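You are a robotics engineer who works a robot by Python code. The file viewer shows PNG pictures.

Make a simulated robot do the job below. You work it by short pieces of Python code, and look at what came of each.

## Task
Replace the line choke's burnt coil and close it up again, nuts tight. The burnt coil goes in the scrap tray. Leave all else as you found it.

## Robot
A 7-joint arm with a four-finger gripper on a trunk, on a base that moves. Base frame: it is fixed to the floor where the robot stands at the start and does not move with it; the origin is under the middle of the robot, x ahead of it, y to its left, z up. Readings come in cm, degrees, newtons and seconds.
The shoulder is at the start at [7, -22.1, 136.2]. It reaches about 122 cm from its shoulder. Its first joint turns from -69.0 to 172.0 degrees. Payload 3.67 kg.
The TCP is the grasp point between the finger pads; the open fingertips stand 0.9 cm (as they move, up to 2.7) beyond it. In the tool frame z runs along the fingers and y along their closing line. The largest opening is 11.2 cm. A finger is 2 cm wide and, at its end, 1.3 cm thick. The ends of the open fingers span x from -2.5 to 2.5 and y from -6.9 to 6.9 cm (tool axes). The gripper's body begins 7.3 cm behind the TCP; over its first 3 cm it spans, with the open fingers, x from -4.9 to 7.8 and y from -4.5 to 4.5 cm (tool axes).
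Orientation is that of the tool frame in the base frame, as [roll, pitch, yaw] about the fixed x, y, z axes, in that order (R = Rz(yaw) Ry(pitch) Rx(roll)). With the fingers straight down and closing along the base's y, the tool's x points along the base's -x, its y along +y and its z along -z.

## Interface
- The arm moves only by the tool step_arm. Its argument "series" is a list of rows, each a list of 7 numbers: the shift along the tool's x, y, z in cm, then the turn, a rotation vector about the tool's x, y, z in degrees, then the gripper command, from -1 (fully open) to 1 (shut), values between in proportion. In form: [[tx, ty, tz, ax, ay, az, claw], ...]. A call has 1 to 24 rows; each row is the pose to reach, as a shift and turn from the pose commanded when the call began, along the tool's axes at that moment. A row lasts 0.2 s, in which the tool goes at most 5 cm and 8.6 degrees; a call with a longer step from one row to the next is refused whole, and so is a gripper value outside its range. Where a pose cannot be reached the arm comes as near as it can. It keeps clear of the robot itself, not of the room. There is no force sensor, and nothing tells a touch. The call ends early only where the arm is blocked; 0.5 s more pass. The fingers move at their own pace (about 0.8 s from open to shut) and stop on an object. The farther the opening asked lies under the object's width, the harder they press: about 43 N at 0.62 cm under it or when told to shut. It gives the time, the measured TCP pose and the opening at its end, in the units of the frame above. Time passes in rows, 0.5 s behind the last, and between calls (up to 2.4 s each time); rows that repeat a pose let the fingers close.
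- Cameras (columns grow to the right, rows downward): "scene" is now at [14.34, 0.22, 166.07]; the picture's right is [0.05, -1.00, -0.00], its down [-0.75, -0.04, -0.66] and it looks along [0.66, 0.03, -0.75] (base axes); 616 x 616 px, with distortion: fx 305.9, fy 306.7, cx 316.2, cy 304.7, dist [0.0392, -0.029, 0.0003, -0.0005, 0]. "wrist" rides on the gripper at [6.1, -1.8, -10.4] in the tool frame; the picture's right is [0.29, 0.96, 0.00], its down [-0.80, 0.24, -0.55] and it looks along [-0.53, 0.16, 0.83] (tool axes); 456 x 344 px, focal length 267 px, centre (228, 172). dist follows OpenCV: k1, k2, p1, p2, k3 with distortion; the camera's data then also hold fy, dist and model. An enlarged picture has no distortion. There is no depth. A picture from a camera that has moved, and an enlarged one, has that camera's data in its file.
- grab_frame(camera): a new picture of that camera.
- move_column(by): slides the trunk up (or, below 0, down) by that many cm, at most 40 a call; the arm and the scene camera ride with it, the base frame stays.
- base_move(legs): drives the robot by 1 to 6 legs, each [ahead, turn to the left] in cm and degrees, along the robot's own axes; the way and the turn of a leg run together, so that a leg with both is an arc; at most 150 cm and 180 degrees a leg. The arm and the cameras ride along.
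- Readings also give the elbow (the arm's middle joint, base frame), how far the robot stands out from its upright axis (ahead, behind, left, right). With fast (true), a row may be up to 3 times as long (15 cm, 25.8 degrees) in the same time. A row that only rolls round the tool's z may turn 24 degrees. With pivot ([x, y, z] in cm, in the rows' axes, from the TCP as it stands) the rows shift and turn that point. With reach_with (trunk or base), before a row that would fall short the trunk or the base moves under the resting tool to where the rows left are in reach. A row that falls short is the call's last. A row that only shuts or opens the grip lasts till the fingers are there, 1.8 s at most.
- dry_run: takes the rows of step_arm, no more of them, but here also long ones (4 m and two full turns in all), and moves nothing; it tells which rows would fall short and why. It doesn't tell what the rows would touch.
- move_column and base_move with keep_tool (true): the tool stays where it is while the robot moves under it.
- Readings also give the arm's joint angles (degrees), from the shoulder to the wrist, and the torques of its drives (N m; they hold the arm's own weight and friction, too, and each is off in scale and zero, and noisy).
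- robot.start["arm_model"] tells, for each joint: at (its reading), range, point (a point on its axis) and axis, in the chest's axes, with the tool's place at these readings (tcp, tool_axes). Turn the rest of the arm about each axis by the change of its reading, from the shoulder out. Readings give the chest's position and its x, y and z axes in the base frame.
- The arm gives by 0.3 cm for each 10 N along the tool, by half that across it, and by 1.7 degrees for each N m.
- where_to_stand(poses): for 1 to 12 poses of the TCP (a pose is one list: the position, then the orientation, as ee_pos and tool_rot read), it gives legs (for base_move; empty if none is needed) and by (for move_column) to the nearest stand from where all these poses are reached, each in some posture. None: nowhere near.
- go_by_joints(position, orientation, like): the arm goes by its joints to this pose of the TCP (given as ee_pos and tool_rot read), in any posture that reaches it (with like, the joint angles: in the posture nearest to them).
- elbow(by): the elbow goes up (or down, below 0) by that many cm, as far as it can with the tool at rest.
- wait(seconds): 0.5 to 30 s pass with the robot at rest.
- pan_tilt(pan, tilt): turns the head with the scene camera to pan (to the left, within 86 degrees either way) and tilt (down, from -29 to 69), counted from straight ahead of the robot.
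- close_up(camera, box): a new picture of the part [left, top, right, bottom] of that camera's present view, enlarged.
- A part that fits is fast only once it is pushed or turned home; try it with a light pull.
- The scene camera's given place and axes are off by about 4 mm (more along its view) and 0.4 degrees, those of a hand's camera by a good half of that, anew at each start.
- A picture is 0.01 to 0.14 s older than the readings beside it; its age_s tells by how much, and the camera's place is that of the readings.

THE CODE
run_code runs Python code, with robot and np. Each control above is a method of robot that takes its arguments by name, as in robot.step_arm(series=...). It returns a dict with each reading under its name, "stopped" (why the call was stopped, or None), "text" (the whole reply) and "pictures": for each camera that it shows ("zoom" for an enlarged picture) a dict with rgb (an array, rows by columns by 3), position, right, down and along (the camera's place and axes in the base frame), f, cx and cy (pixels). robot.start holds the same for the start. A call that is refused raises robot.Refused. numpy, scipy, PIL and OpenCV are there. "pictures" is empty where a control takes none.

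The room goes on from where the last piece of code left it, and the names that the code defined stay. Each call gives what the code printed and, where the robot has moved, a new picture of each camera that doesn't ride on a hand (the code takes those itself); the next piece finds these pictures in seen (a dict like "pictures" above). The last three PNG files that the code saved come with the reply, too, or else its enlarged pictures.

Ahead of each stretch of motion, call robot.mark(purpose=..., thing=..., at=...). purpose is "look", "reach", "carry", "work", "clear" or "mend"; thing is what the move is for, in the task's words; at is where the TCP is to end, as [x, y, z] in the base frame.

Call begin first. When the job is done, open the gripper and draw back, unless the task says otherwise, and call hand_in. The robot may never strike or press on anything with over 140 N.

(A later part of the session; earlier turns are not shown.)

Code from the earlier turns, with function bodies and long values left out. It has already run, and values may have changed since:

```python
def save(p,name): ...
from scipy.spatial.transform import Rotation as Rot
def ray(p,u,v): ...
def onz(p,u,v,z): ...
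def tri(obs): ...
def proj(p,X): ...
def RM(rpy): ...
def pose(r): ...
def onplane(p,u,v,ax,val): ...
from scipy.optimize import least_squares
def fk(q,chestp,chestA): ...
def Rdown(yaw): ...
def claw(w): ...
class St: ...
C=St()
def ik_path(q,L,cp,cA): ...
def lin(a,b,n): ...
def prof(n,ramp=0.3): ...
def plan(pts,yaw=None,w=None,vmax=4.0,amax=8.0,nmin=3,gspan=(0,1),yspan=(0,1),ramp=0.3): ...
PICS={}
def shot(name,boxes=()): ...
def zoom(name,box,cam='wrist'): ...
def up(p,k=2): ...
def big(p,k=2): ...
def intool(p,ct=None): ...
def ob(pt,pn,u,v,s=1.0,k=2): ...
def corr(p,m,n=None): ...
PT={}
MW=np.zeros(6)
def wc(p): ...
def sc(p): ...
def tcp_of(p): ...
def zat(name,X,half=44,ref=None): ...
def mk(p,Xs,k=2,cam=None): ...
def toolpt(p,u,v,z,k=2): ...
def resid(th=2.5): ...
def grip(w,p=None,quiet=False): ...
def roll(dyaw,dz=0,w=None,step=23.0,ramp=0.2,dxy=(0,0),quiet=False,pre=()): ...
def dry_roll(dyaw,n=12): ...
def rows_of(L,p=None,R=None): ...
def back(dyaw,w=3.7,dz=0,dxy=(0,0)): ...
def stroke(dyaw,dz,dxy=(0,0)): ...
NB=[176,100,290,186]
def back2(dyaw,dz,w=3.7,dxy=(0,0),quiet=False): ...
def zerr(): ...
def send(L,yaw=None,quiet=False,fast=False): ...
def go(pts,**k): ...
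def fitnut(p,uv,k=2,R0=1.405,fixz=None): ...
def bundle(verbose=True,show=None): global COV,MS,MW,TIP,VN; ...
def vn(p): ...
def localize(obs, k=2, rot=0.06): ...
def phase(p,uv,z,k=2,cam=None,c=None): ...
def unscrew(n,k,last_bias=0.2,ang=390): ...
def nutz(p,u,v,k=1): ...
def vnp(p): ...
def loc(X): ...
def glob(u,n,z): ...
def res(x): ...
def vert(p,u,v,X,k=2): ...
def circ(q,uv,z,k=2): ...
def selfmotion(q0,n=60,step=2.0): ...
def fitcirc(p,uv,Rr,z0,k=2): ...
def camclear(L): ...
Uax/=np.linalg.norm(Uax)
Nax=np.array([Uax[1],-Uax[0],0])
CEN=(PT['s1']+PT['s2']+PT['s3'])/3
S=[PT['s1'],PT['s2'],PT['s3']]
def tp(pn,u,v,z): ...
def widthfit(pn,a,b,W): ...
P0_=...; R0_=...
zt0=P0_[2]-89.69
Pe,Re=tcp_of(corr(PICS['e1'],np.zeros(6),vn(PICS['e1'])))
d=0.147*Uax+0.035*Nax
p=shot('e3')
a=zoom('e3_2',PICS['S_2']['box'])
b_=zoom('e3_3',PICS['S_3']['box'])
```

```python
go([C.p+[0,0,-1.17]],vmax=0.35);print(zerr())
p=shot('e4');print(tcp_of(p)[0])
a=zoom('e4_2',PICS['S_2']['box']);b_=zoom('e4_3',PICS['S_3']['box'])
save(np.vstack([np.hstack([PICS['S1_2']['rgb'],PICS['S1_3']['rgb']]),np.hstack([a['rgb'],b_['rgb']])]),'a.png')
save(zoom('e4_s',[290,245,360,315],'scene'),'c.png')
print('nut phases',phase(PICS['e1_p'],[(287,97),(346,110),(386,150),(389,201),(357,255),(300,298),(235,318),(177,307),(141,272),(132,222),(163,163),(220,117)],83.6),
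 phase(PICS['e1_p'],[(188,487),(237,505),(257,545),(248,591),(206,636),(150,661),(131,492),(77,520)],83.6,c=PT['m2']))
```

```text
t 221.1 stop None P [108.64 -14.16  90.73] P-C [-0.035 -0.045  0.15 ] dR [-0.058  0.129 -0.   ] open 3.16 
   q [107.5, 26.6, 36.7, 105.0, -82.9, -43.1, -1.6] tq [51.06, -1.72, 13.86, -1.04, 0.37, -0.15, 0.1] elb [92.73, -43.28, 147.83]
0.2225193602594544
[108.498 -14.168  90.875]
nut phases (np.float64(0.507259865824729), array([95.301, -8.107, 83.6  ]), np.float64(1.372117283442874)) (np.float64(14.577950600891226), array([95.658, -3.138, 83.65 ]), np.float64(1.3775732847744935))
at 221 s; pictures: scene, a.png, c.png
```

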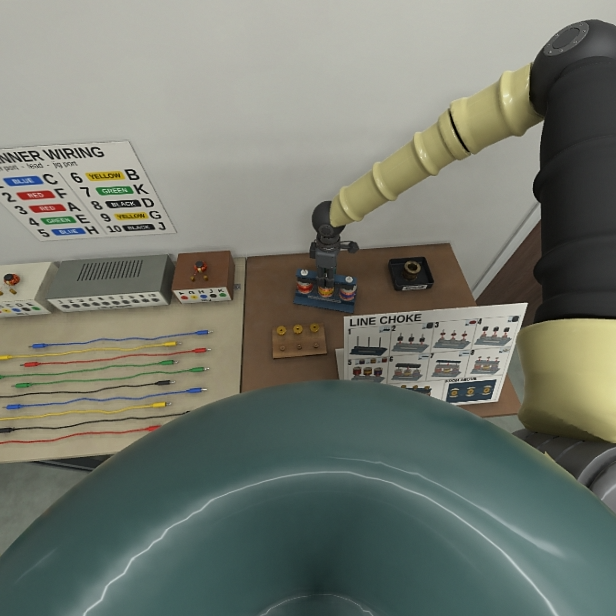

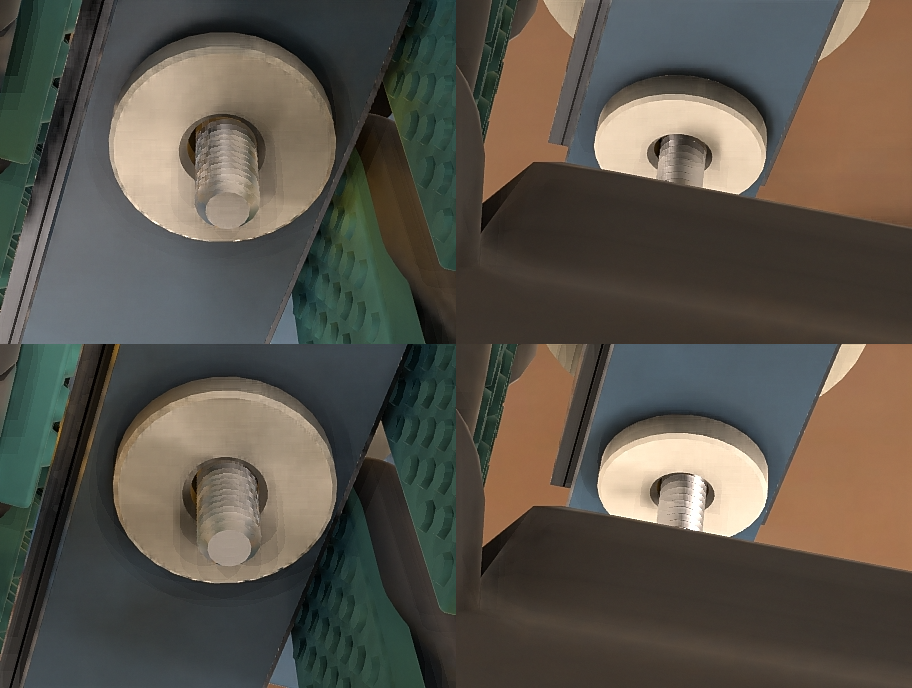

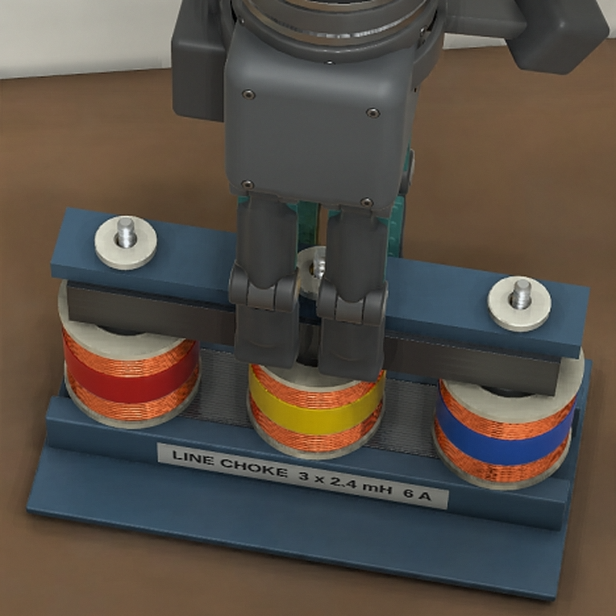

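```python
robot.mark(purpose='clear',thing='yoke with clamp bar and washers',at=[108.5,-14.2,95.5])
send([(C.p+[0,0,0.1],C.R,claw(3.6)),(C.p+[0,0,0.15],C.R,claw(4.4)),(C.p+[0,0,0.15],C.R,claw(4.4))],quiet=True)
m=PT['m2']+[0.1,0.03,0]
robot.mark(purpose='reach',thing='middle nut',at=[m[0],m[1],85.1])
path=[C.p+[0,0,3],C.p+[0,0,4.9],(104,-10.5,96.3),(97,-4.2,92),(m[0],m[1],87.8),(m[0],m[1],85.05)]
kw=dict(yaw=270,w=4.0,yspan=(0.25,0.8),gspan=(0.3,0.7),vmax=2.8,ramp=0.22)
L,Y=plan(path,**kw);t=robot.dry_run(series=rows_of(L))['text'];print(len(L),t,camclear(L));assert t.startswith('every') and len(L)<=24 and camclear(L)>2.5
go(path,**kw)
p=shot('f1');print(tcp_of(p)[0]);save(up(p),'b.png')
save(mk(zoom('f1_n',NB),[PT['m2']]),'a.png')
save(zoom('f1_s',[285,255,365,335],'scene'),'c.png')
```

```text
19 every row is in reach 7.163490682538528
t 226.1 stop None P [95.83 -3.12 85.05] P-C [ 0.072 -0.012 -0.   ] dR [-0.1  0.1 -0. ] open 4.04 
   q [102.8, 14.8, 36.4, 114.7, -100.7, -39.6, 8.8] tq [46.47, 0.93, 11.25, 1.62, -0.03, -0.02, 0.24] elb [96.63, -33.21, 144.88]
[95.795 -3.114 85.092]
at 226 s; pictures: scene, b.png, a.png, c.png
```

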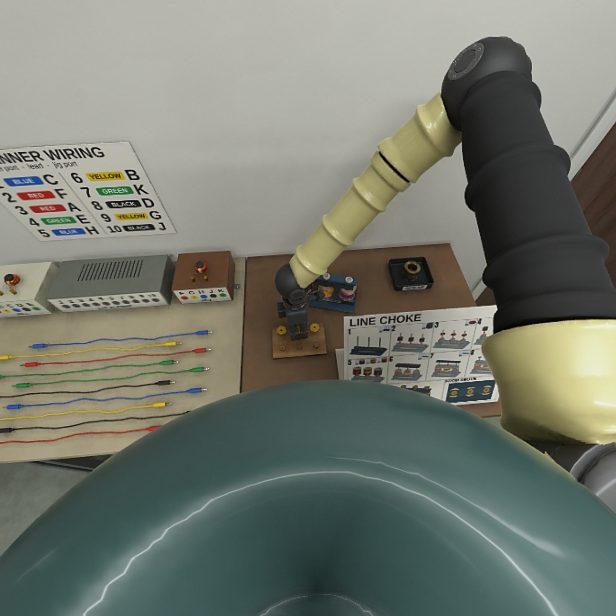

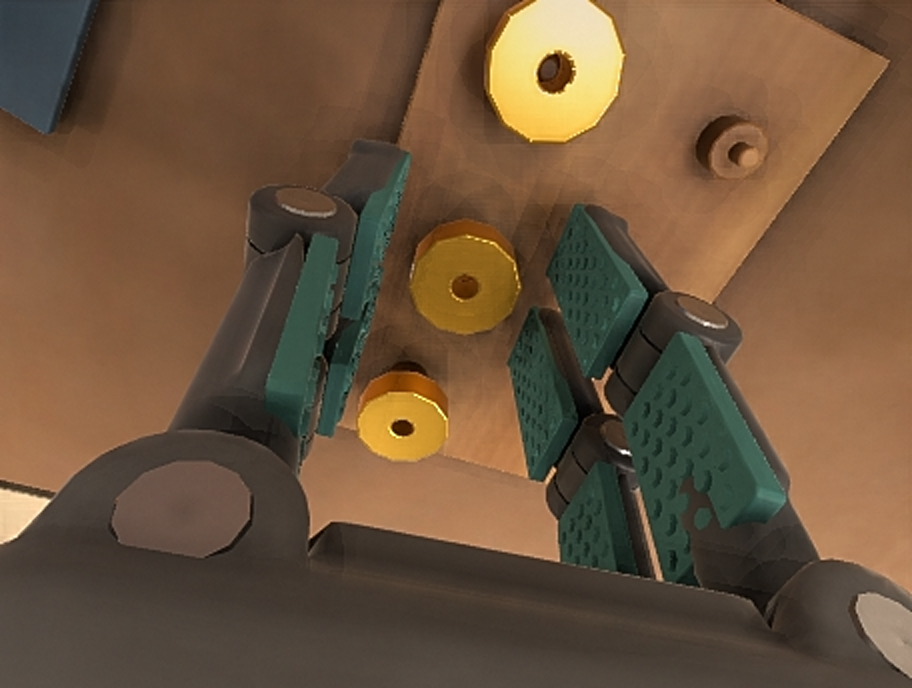

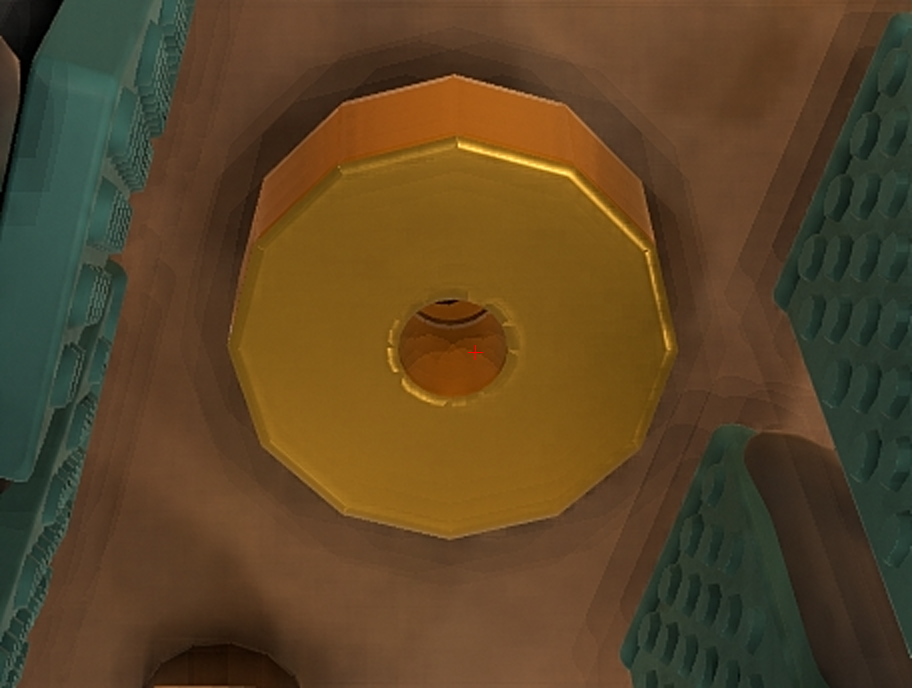

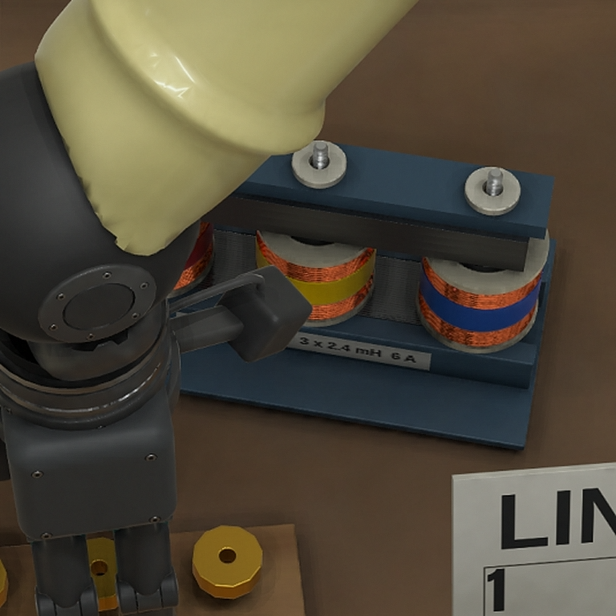

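```python
x,e=fitnut(PICS['f1_n'],[(456,136),(572,167),(654,245),(679,349),(643,448),(559,518),(450,541),(343,516),(262,446),(229,345),(257,243),(338,167)]);print(x,e)
NZ=x[2]-0.04
robot.mark(purpose='carry',thing='middle nut',at=[S[1][0],S[1][1],94.3])
def pick_and_hover(s,yaw,via,off):
    send([(C.p,C.R,claw(2.9)),(C.p,C.R,claw(2.4)),(C.p,C.R,1.0)])
    zh=s[2]+0.35+1.55+NZ;t=s[:2]+off
    path=[C.p+[0,0,2.2]]+via+[(*t,zh+1.0),(*t,zh)]
    kw=dict(yaw=yaw,yspan=(0.12,0.9),vmax=2.8,ramp=0.2,amax=8.45)
    L,Y=plan(path,**kw);t=robot.dry_run(series=rows_of(L))['text'];print(len(L),t,camclear(L));assert t.startswith('every') and len(L)<=24 and camclear(L)>2.5
    go(path,**kw)
pick_and_hover(S[1],384,[(98.5,-5.5,94),(105,-11.3,97.6)],np.array([0.09,0.0]))
p=shot('f2');print(tcp_of(p)[0]);save(mk(p,S),'b.png')
save(mk(zoom('f2_n',NB),S),'a.png')
save(mk(zat('f2_3',S[2],half=44,ref='f2'),S),'c.png')
```

```text
[-0.055  0.014  1.561 13.6  ] 1.5782875496155384
t 227.5 stop None P [95.78 -3.16 85.03] P-C [ 0.022 -0.052 -0.02 ] dR [-0.   0.1  0. ] open 2.53 
   q [102.8, 14.9, 36.4, 114.7, -100.7, -39.4, 8.7] tq [45.65, 1.57, 10.79, 1.1, 0.05, -0.16, 0.21] elb [96.78, -33.18, 144.57]
21 every row is in reach 7.1782884229003425
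t 232.1 stop None P [108.41 -14.24  95.52] P-C [-0.162 -0.056  0.175] dR [-0.081  0.183 -0.1  ] open 2.53 
   q [110.8, 29.2, 39.2, 107.5, -81.3, -47.3, -137.3] tq [47.53, -2.43, 13.53, -2.21, -0.04, 0.04, 0.26] elb [91.16, -45.29, 149.8]
[108.368 -14.302  95.468]
at 232 s; pictures: scene, b.png, a.png, c.png
```

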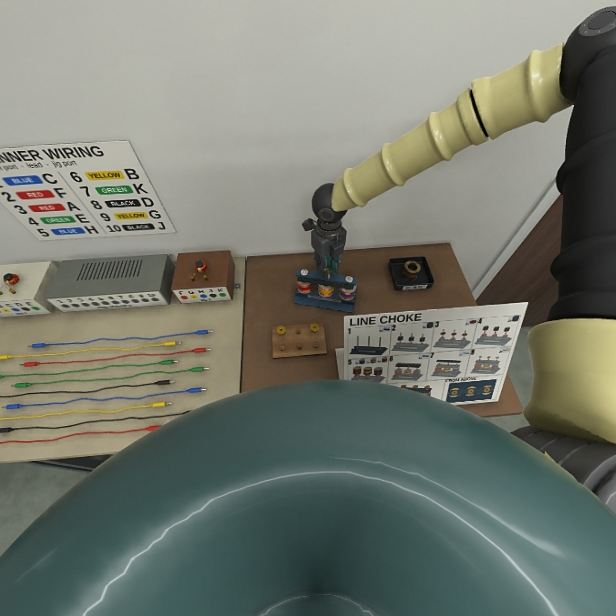

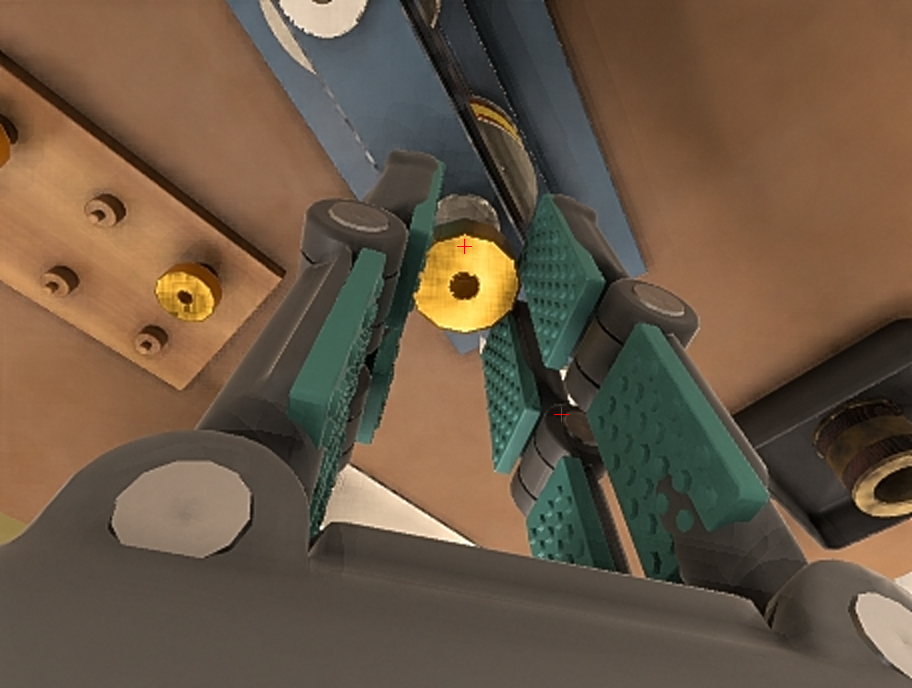

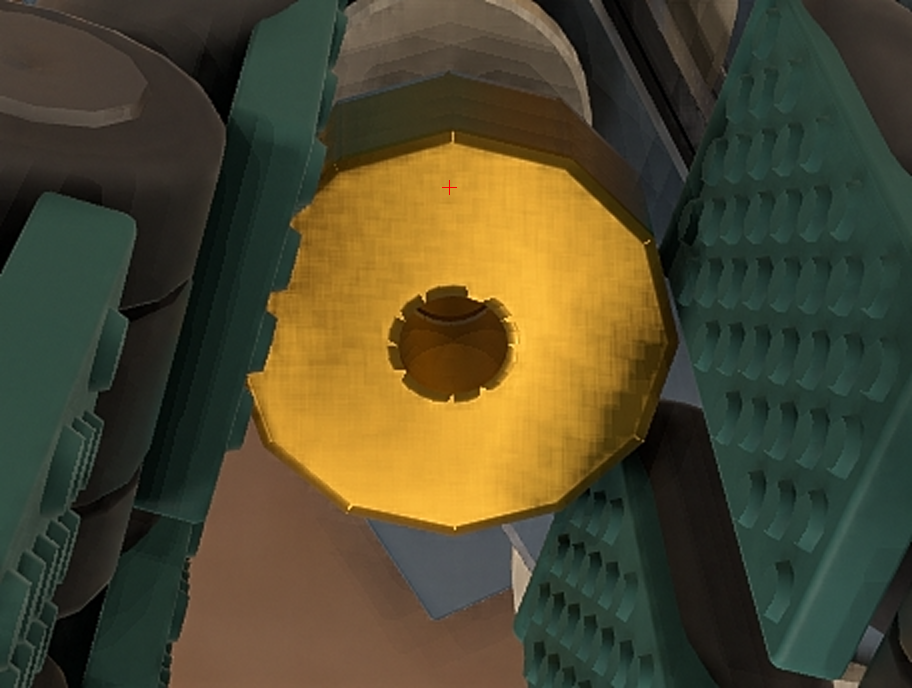

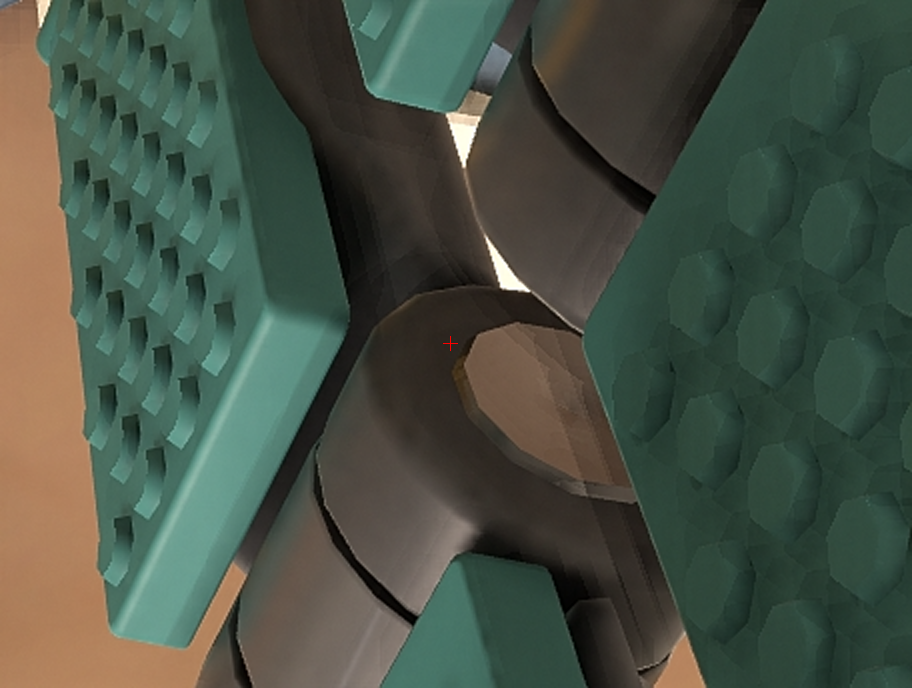

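```python
save(mk(zoom('f2_w',[192,80,276,143]),[glob(0,0,90.85)]),'a.png')
save(mk(zat('f2_b',PT['baseBR'],half=38,ref='f2'),[PT['baseBR']]),'b.png')
save(mk(zat('f2_p',(PT['pB2']+PT['pF3'])/2,half=55,ref='f2'),[PT['pB2'],PT['pF3'],PT['pF2'],PT['m3']]),'c.png')
```

```text
at 232 s; pictures: a.png, b.png, c.png
```

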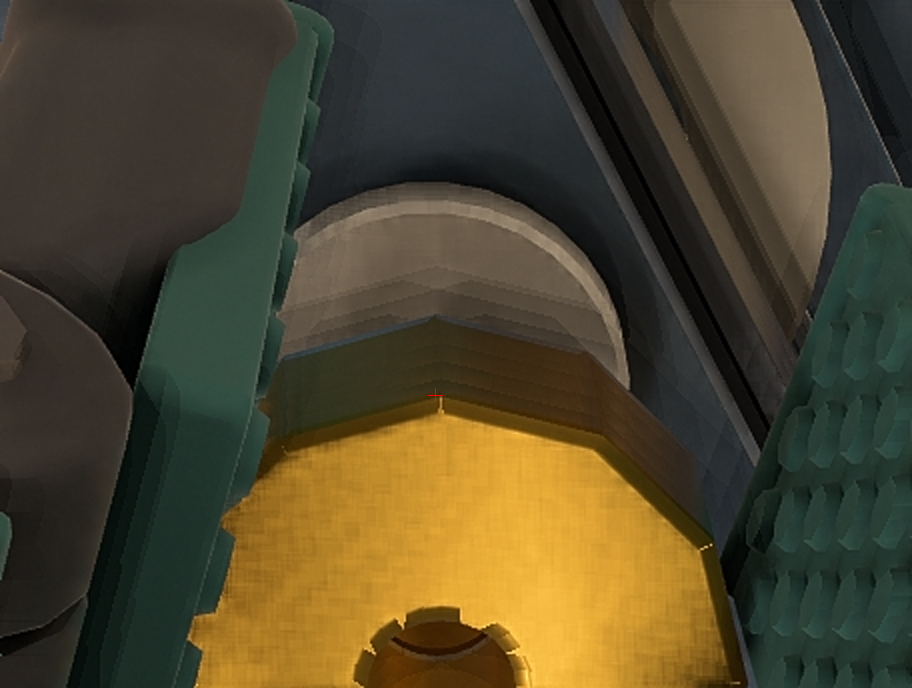

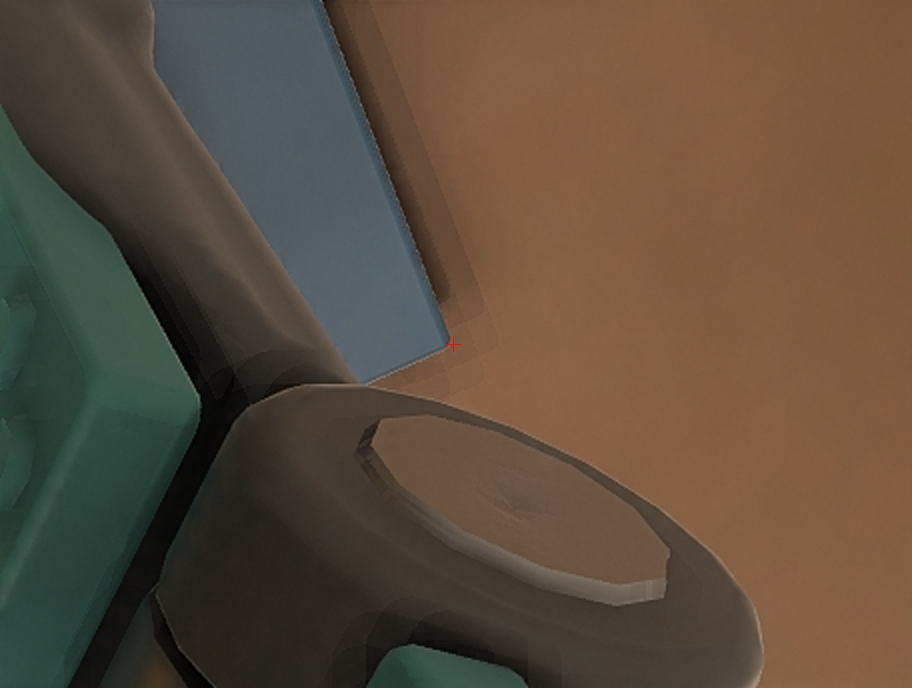

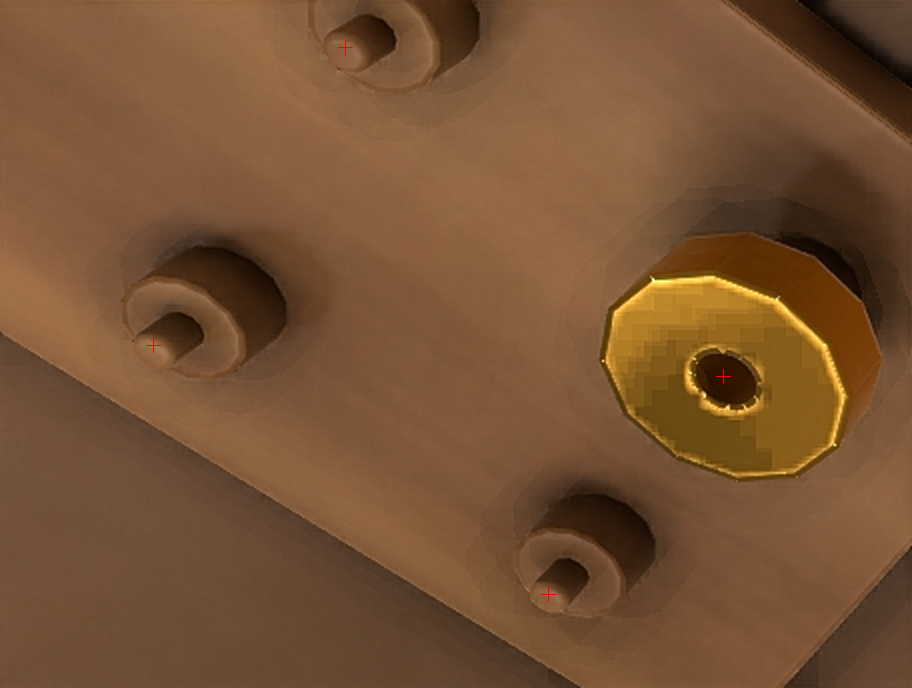

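```python
P,R,n=localize([('baseBR','f2_b',451,345),('baseFR','f2_n',436,620),('m3','f2_p',724,381),('pF2','f2_p',152,350),('pF3','f2_p',547,599),('pB2','f2_p',345,54)])
x,e=fitnut(PICS['f2_n'],[(453,131),(569,163),(651,240),(677,342),(643,441),(562,512),(454,534),(347,512),(267,446)]);print(x,e);NZ=x[2]-0.04
c=circ(corr(PICS['f2_w'],MW,n),[(298,247),(428,199),(560,245),(612,310),(629,385)],90.8);print('washer',c,c[:2]-S[1][:2])
nb=P+R@[x[0],x[1],NZ+1.55];miss=S[1]-nb;print('miss',miss)
d=np.array([miss[0],miss[1],0]);assert np.abs(d).max()<0.25
ztop=P[2]-NZ
go([C.p+d+[0,0,-0.15],C.p+d+[0,0,92.8-ztop]],vmax=0.3);print(zerr())
save(mk(zoom('f3_n',NB),S),'a.png')
```

```text
loc [ 0.028  0.012 -0.001 -0.037 -0.025 -0.06 ] max res 1.5380511860143051 P [108.396 -14.292  95.467] P-C [-0.175 -0.108  0.122]
[-0.068  0.017  1.635 12.494] 1.1703054413270024
washer [108.475 -14.171   1.087] [-0.007  0.013]
miss [ 0.149  0.156 -0.399]
t 233.9 stop None P [108.64 -14.12  94.31] P-C [-0.08  -0.092  0.037] dR [-0.203  0.457 -0.1  ] open 2.53 
   q [109.3, 28.9, 39.6, 106.7, -82.1, -47.3, -137.0] tq [49.17, -2.76, 15.08, -2.76, -0.15, 0.72, 0.22] elb [91.67, -45.24, 149.02]
0.02689445014868852
at 234 s; pictures: scene, a.png
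```

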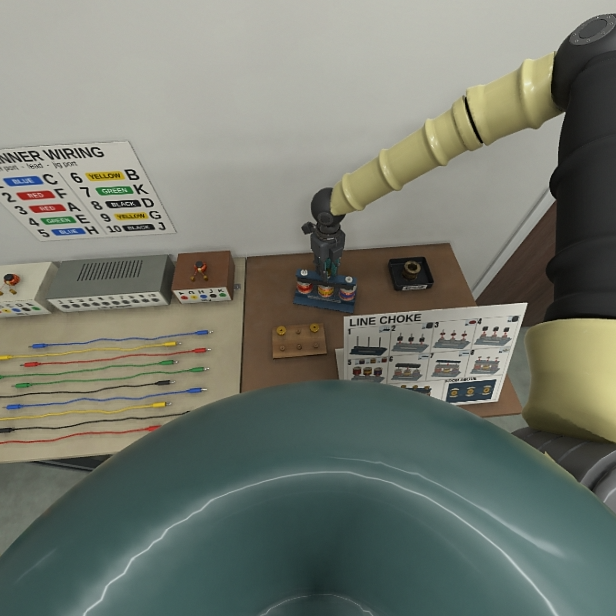

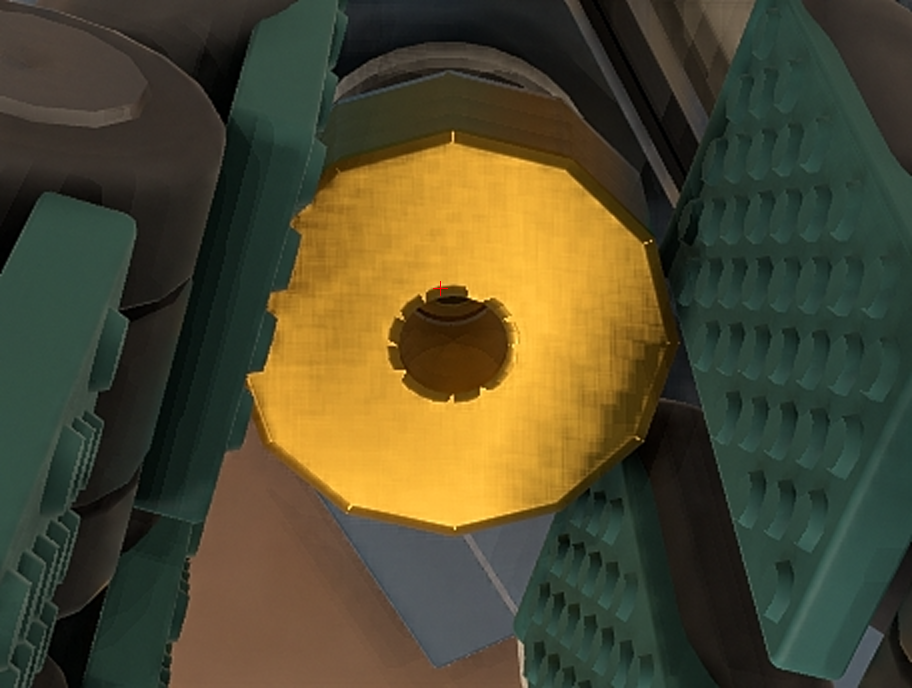

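```python
robot.mark(purpose='work',thing='middle nut',at=[S[1][0],S[1][1],93.9])
HI=np.array([0.09,-0.01]);LO=np.array([0.11,0.12])
def screw(s,ang,dz,first=None,to=LO,step=23.5,ramp=0.15,quiet=False):
    p0=C.p if first is None else np.array(first,float)
    p1=np.r_[s[:2]+to,p0[2]+dz]
    for n in range(2,24):
        t=prof(n,ramp)
        if np.abs(np.diff(t)).max()*abs(ang)<=step: break
    pre=[] if (first is None and C.g==1.0) else [(p0,C.R,1.0)]
    return send(pre+[(p0+(p1-p0)*k,Rdown(C.yaw-ang*k),1.0) for k in t[1:]],C.yaw-ang,quiet)
def wind(s,ang,dz=0,to=HI):
    return back2(ang,dz,dxy=s[:2]+to-C.p[:2],quiet=True)
s=S[1]
screw(s,390,-0.11,first=[*(s[:2]+HI+0.03),C.p[2]-0.14]);print(zerr())
save(mk(zoom('g1_n',NB),S),'a.png')
```

```text
t 238.3 stop None P [108.54 -14.09  94.12] P-C [-0.052 -0.026  0.097] dR [ 0.078 -0.209 -0.2  ] open 2.53 
   q [123.4, -14.2, -2.6, 107.0, 33.1, -18.6, 165.1] tq [46.18, 4.23, -0.48, -5.16, 0.23, -0.78, 0.22] elb [90.62, -9.52, 160.98]
0.10791750403167555
at 238 s; pictures: scene, a.png
```

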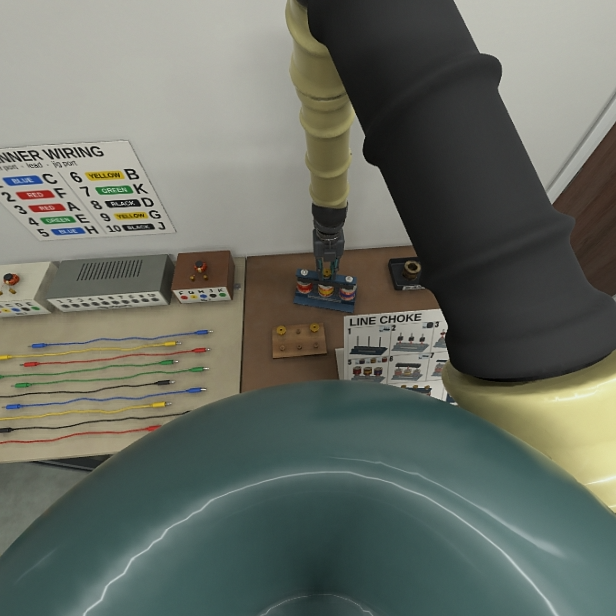

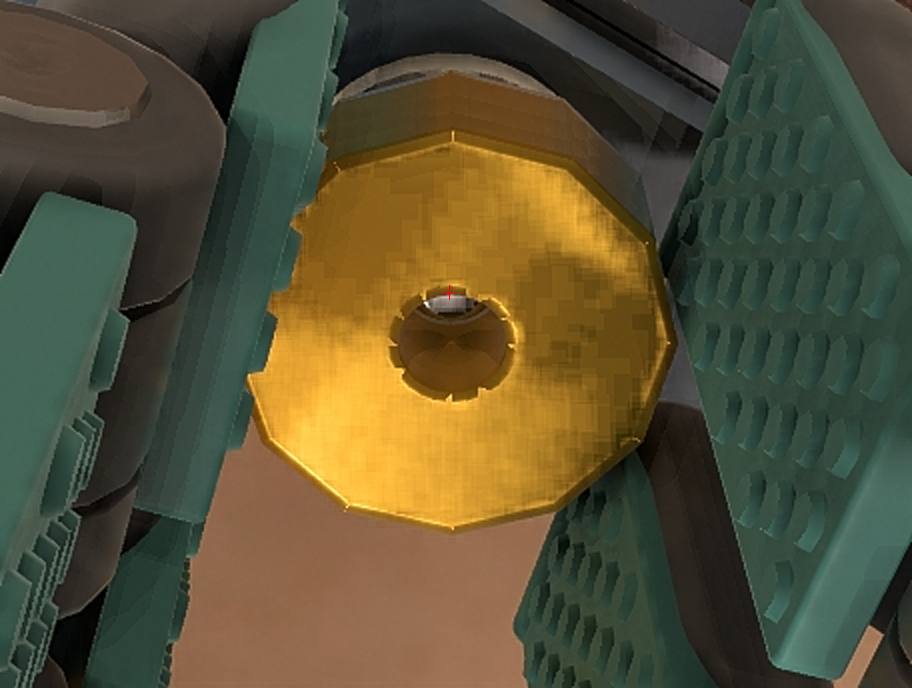

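```python
wind(s,390,dz=0.04);zoom('g2a_n',NB)
screw(s,390,-0.12);print(zerr())
zoom('g2_n',NB)
save(np.hstack([big(PICS['g2a_n'])[200:500,300:620],big(PICS['g2_n'])[200:500,300:620],big(PICS['P_n'])[200:500,300:620]]),'a.png')
save(big(PICS['g2_n']),'b.png')
```

```text
t 247.8 stop None P [108.57 -14.15  94.13] P-C [-0.022 -0.086  0.187] dR [ 0.068 -0.309 -0.2  ] open 2.54 
   q [123.2, -14.4, -2.8, 106.9, 34.1, -18.5, 164.0] tq [47.02, 6.17, -2.0, -7.15, 0.29, 0.11, 0.17] elb [90.46, -9.27, 160.68]
0.16825775874569615
at 248 s; pictures: scene, a.png, b.png
```

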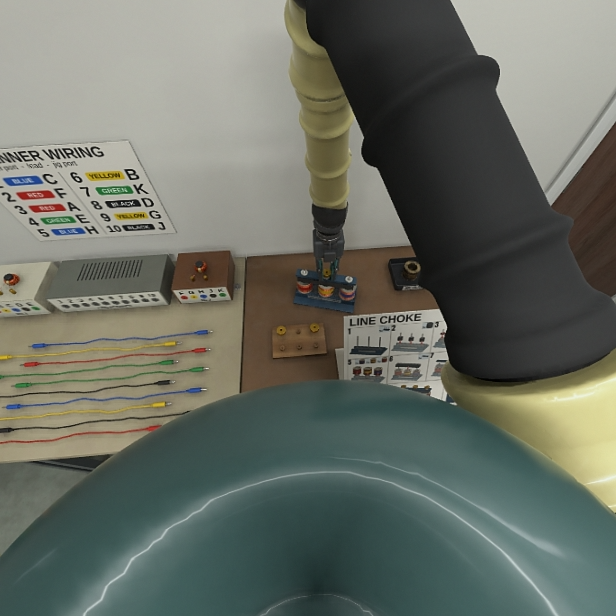

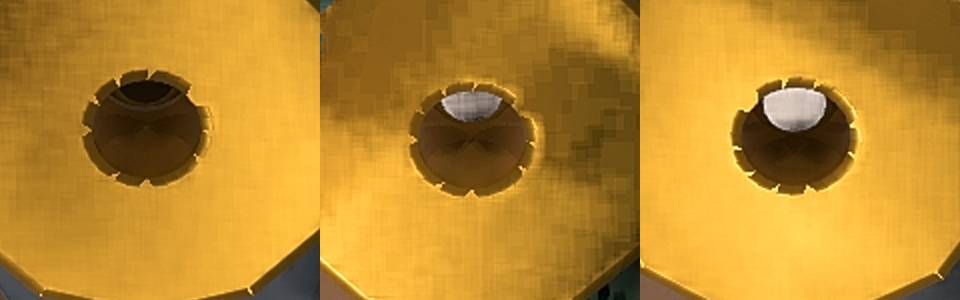

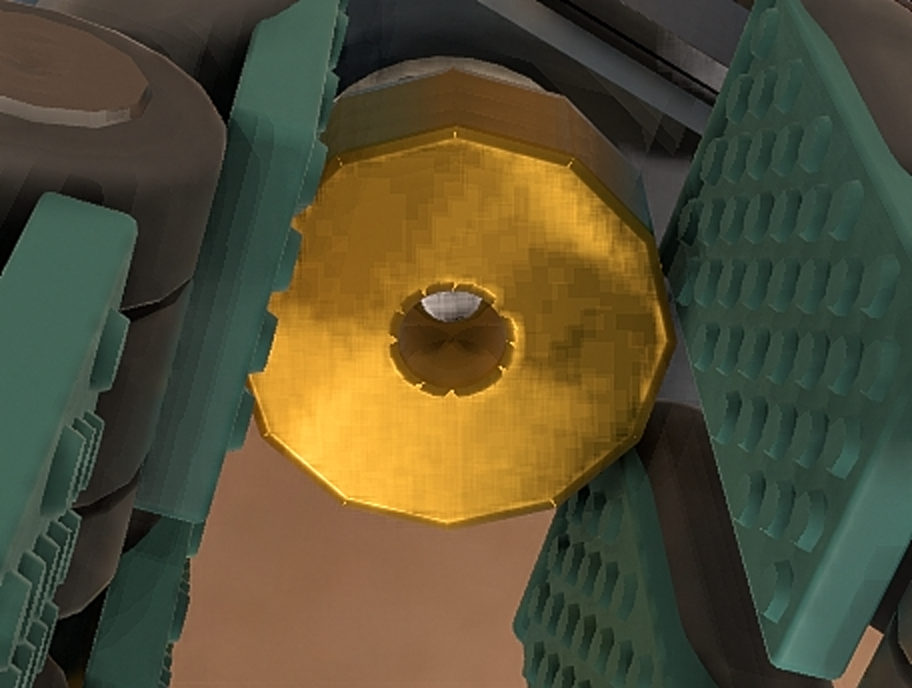

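```python
def yawerr(): return Rot.from_matrix(C.RM@C.R.T).as_rotvec(degrees=True)[2]
def mixto(yaw): 
    k=np.clip((384-yaw)/390,0,1);return HI+(LO-HI)*k
wind(s,390,dz=0.0)
done=780
for ang in (270,60,60):
    r=screw(s,ang,-ang/360*0.1,to=mixto(C.yaw-ang),step=23.5 if ang>100 else 15);done+=ang
    print(done,'tq7',r['joint torques'][6],'yawerr',yawerr());zoom('g3_%d'%done,NB)
    if r['joint torques'][6]>0.45 or yawerr()>0.7: break
ks=[k for k in PICS if k.startswith('g3_')]
save(np.hstack([big(PICS[k])[200:500,300:620] for k in ks]),'a.png')
save(big(PICS[ks[-1]]),'b.png')
```

```text
t 255.9 stop None P [108.4  -14.18  94.05] P-C [-0.186 -0.076  0.182] dR [ 0.081 -0.183 -0.2  ] open 2.52 
   q [122.4, -0.2, 8.8, 106.9, -25.5, -17.2, 95.6] tq [47.12, 1.29, 3.36, -3.97, 0.22, -0.04, 0.16] elb [92.5, -21.23, 161.02]
1050 tq7 0.16 yawerr -0.19999979692161457
t 257.2 stop None P [108.39 -14.17  94.04] P-C [-0.199 -0.086  0.189] dR [-0.118 -0.162 -0.2  ] open 2.52 
   q [123.1, -6.9, 3.4, 106.9, 3.0, -15.9, 130.9] tq [46.67, 4.58, 2.19, -4.76, 0.18, -0.45, 0.12] elb [91.5, -15.45, 161.09]
1110 tq7 0.12 yawerr -0.19999979692159198
t 258.7 stop None P [108.39 -14.17  94.02] P-C [-0.202 -0.106  0.186] dR [-0.11  -0.089 -0.4  ] open 2.52 
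   q [123.0, -14.7, -3.0, 106.8, 34.2, -18.6, 164.5] tq [44.75, 5.99, -2.24, -5.13, 0.1, -0.17, 0.23] elb [90.69, -9.23, 160.6]
1170 tq7 0.23 yawerr -0.40008706338407074
at 259 s; pictures: scene, a.png, b.png
```

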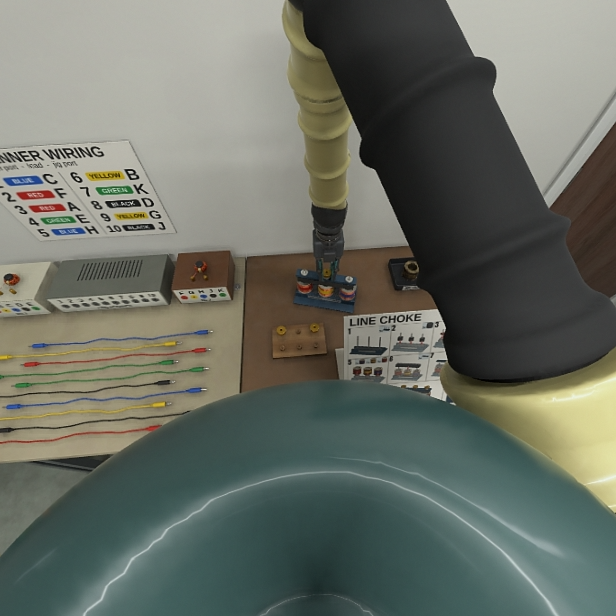

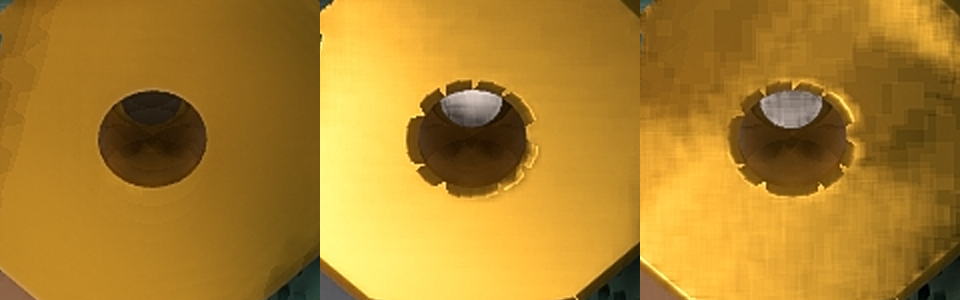

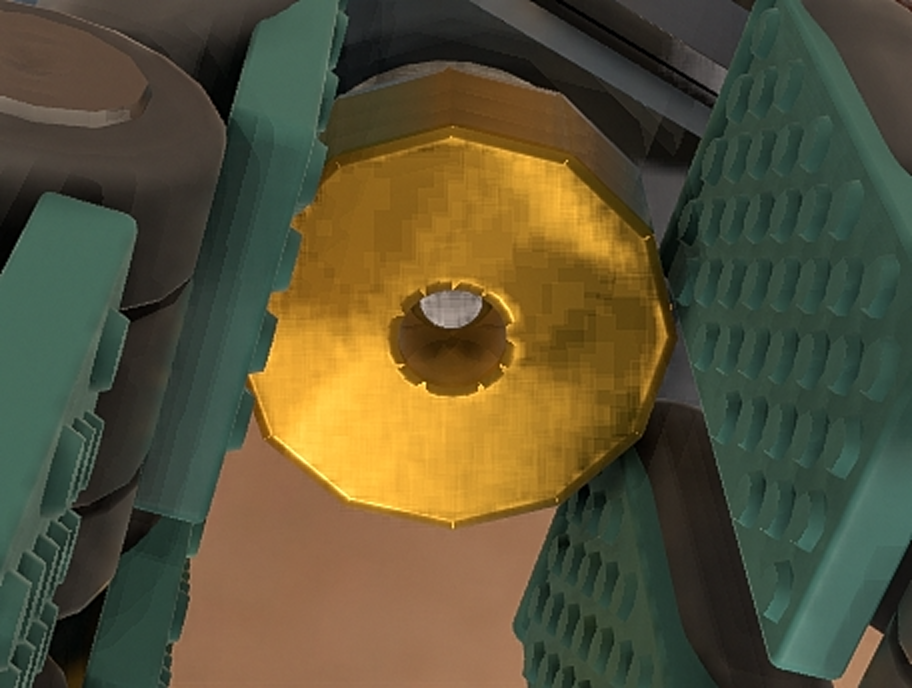

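```python
wind(s,390,dz=0.03)
for ang in (210,30,30,30,30,30,30):
    r=screw(s,ang,-ang/360*0.1,to=mixto(C.yaw-ang),step=23.5 if ang>100 else 10);done+=ang
    print(done,'tq7',r['joint torques'][6],'yawerr',yawerr());zoom('g4_%d'%done,NB)
    if r['joint torques'][6]>0.42 or yawerr()>0.5: break
ks=[k for k in PICS if k.startswith('g4_')][-3:]
save(np.hstack([big(PICS[k])[200:500,300:620] for k in ks]),'a.png')
save(big(PICS[ks[-1]]),'b.png')
save(mk(zoom('g4_s',[280,230,383,333],'scene'),[PT[k] for k in('s1','s3','baseFL','baseFR')],1,sc),'c.png')
```

```text
t 266.3 stop None P [108.54 -14.21  93.88] P-C [-0.042 -0.086  0.074] dR [ 0.178 -0.22  -0.1  ] open 2.51 
   q [120.7, 7.5, 15.3, 106.9, -49.9, -22.2, 55.4] tq [46.9, 1.63, 3.91, -2.93, 0.15, -0.72, 0.21] elb [92.65, -28.08, 159.64]
1380 tq7 0.21 yawerr -0.09965073107162424
t 267.3 stop None P [108.54 -14.21  93.87] P-C [-0.044 -0.096  0.072] dR [ 0.103 -0.198  0.2  ] open 2.51 
   q [121.6, 3.4, 11.8, 106.9, -38.4, -19.1, 76.1] tq [47.94, 1.31, 2.87, -3.33, 0.06, -0.66, 0.09] elb [92.52, -24.55, 160.59]
1410 tq7 0.09 yawerr 0.20017427907736882
t 268.5 stop None P [108.54 -14.2   93.86] P-C [-0.046 -0.096  0.071] dR [-0.01  -0.223 -0.2  ] open 2.51 
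   q [122.4, -0.8, 8.3, 106.9, -23.5, -16.8, 93.7] tq [46.86, 3.77, 2.34, -3.46, 0.31, -0.46, 0.26] elb [92.31, -20.88, 160.79]
1440 tq7 0.26 yawerr -0.19982521322700597
t 269.5 stop None P [108.54 -14.2   93.86] P-C [-0.047 -0.106  0.079] dR [-0.01 -0.1   0.8 ] open 2.51 
   q [122.7, -3.8, 5.9, 106.9, -10.9, -15.9, 112.2] tq [48.46, 2.75, 1.83, -4.76, 0.34, -0.34, 0.42] elb [92.35, -18.2, 161.3]
1470 tq7 0.42 yawerr 0.7999997969203934
at 270 s; pictures: scene, a.png, b.png, c.png
```

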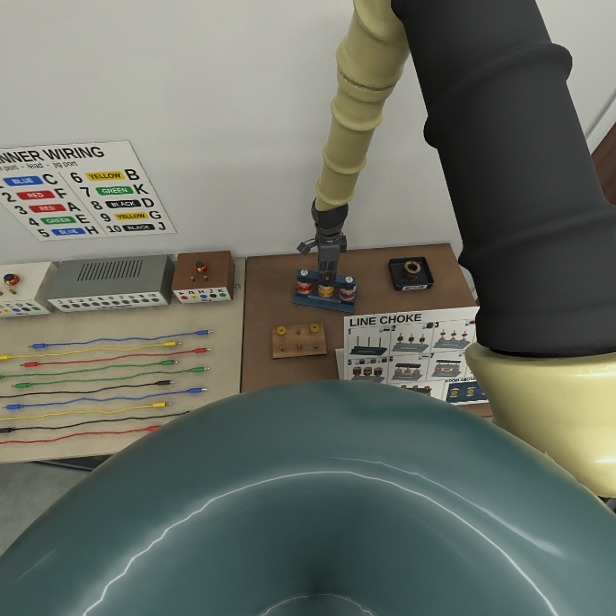

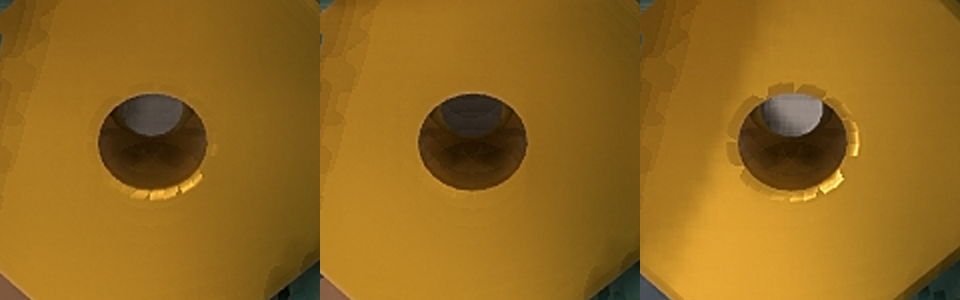

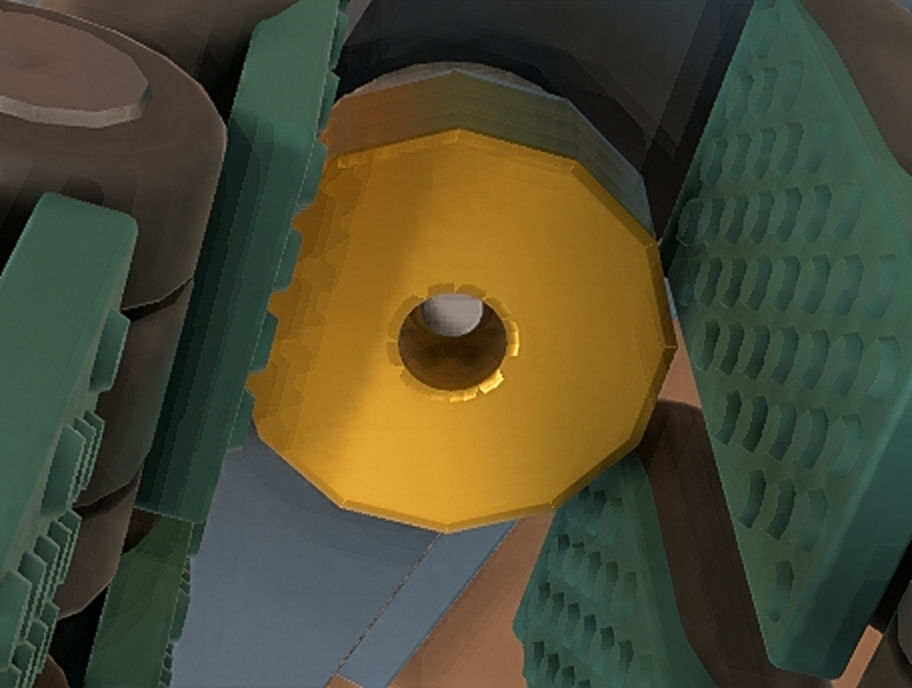

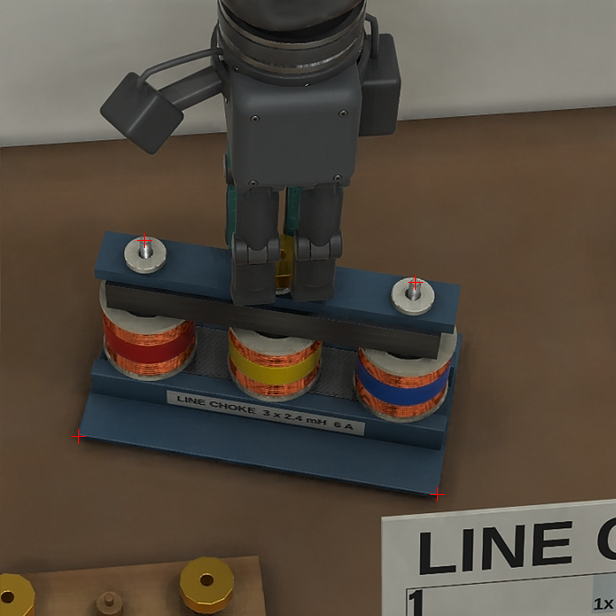

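```python
r=screw(s,10,0,to=mixto(C.yaw-10),step=5);done+=10
print(done,'tq7',r['joint torques'][6],'yawerr',yawerr());zoom('g5_%d'%done,NB)
save(big(PICS['g5_%d'%done]),'b.png')
save(mk(zoom('g5_s',[280,230,383,333],'scene'),[PT[k] for k in('s1','s3','baseFL','baseFR')],1,sc),'c.png')
```

```text
t 270.4 stop None P [108.54 -14.19  93.86] P-C [-0.048 -0.1    0.079] dR [-0.274 -0.235  0.701] open 2.51 
   q [122.8, -5.2, 4.9, 106.8, -5.8, -15.7, 117.7] tq [46.79, 3.0, 2.15, -4.93, 0.75, -0.28, 0.63] elb [92.15, -17.32, 161.19]
1480 tq7 0.63 yawerr 0.7005212887536242
at 270 s; pictures: scene, b.png, c.png
```

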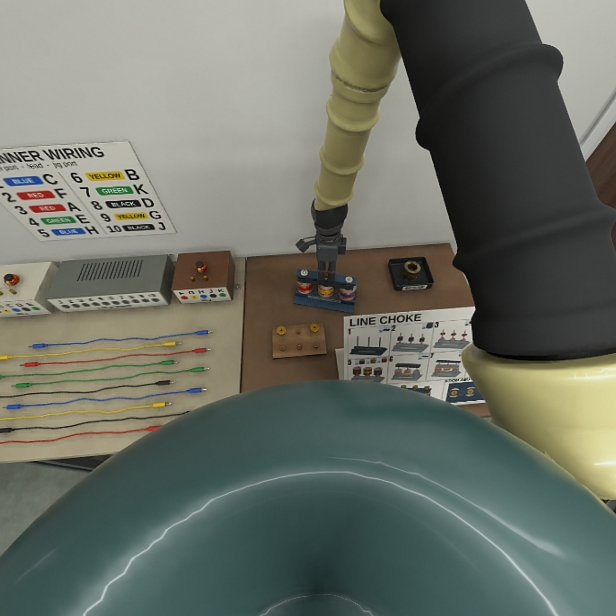

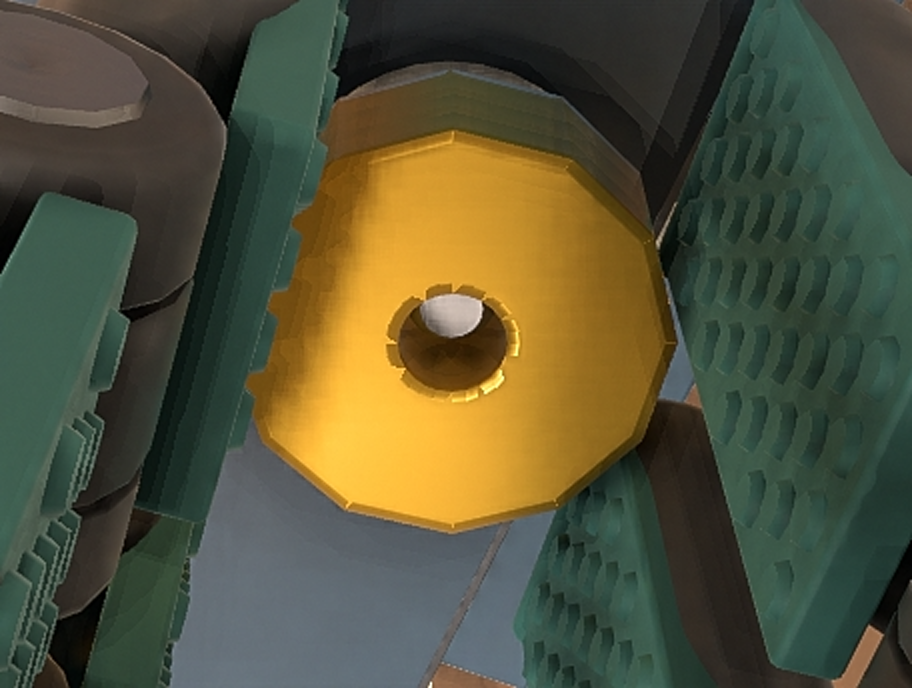

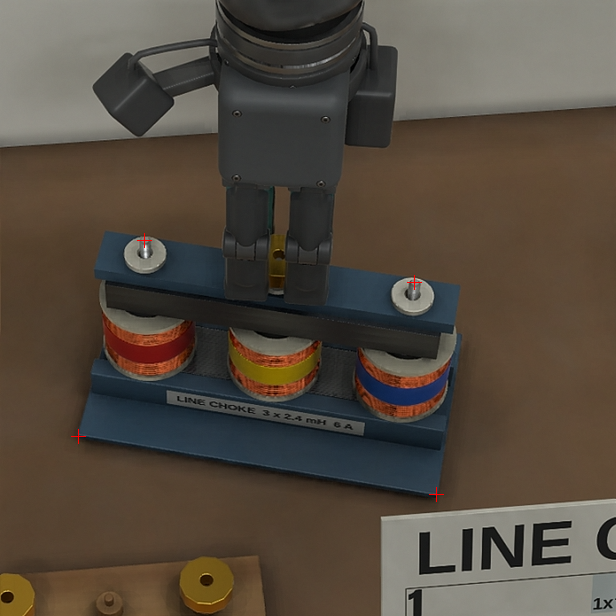

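```python
r=screw(s,20,0,to=mixto(C.yaw-20),step=6);done+=20
print(done,'tq7',r['joint torques'][6],'yawerr',yawerr());zoom('g5_%d'%done,NB)
save(big(PICS['g5_%d'%done]),'b.png')
save(mk(zoom('g5_s',[280,230,383,333],'scene'),[PT[k] for k in('s1','s3','baseFL','baseFR')],1,sc),'c.png')
```

```text
t 271.4 stop None P [108.54 -14.19  93.86] P-C [-0.049 -0.106  0.079] dR [-0.197 -0.105  1.2  ] open 2.53 
   q [122.9, -7.4, 3.0, 106.8, 4.5, -15.8, 128.4] tq [48.31, 3.81, 1.0, -4.56, 0.89, -0.53, 0.86] elb [92.07, -15.01, 161.29]
1500 tq7 0.86 yawerr 1.2001730098166803
at 271 s; pictures: scene, b.png, c.png
```

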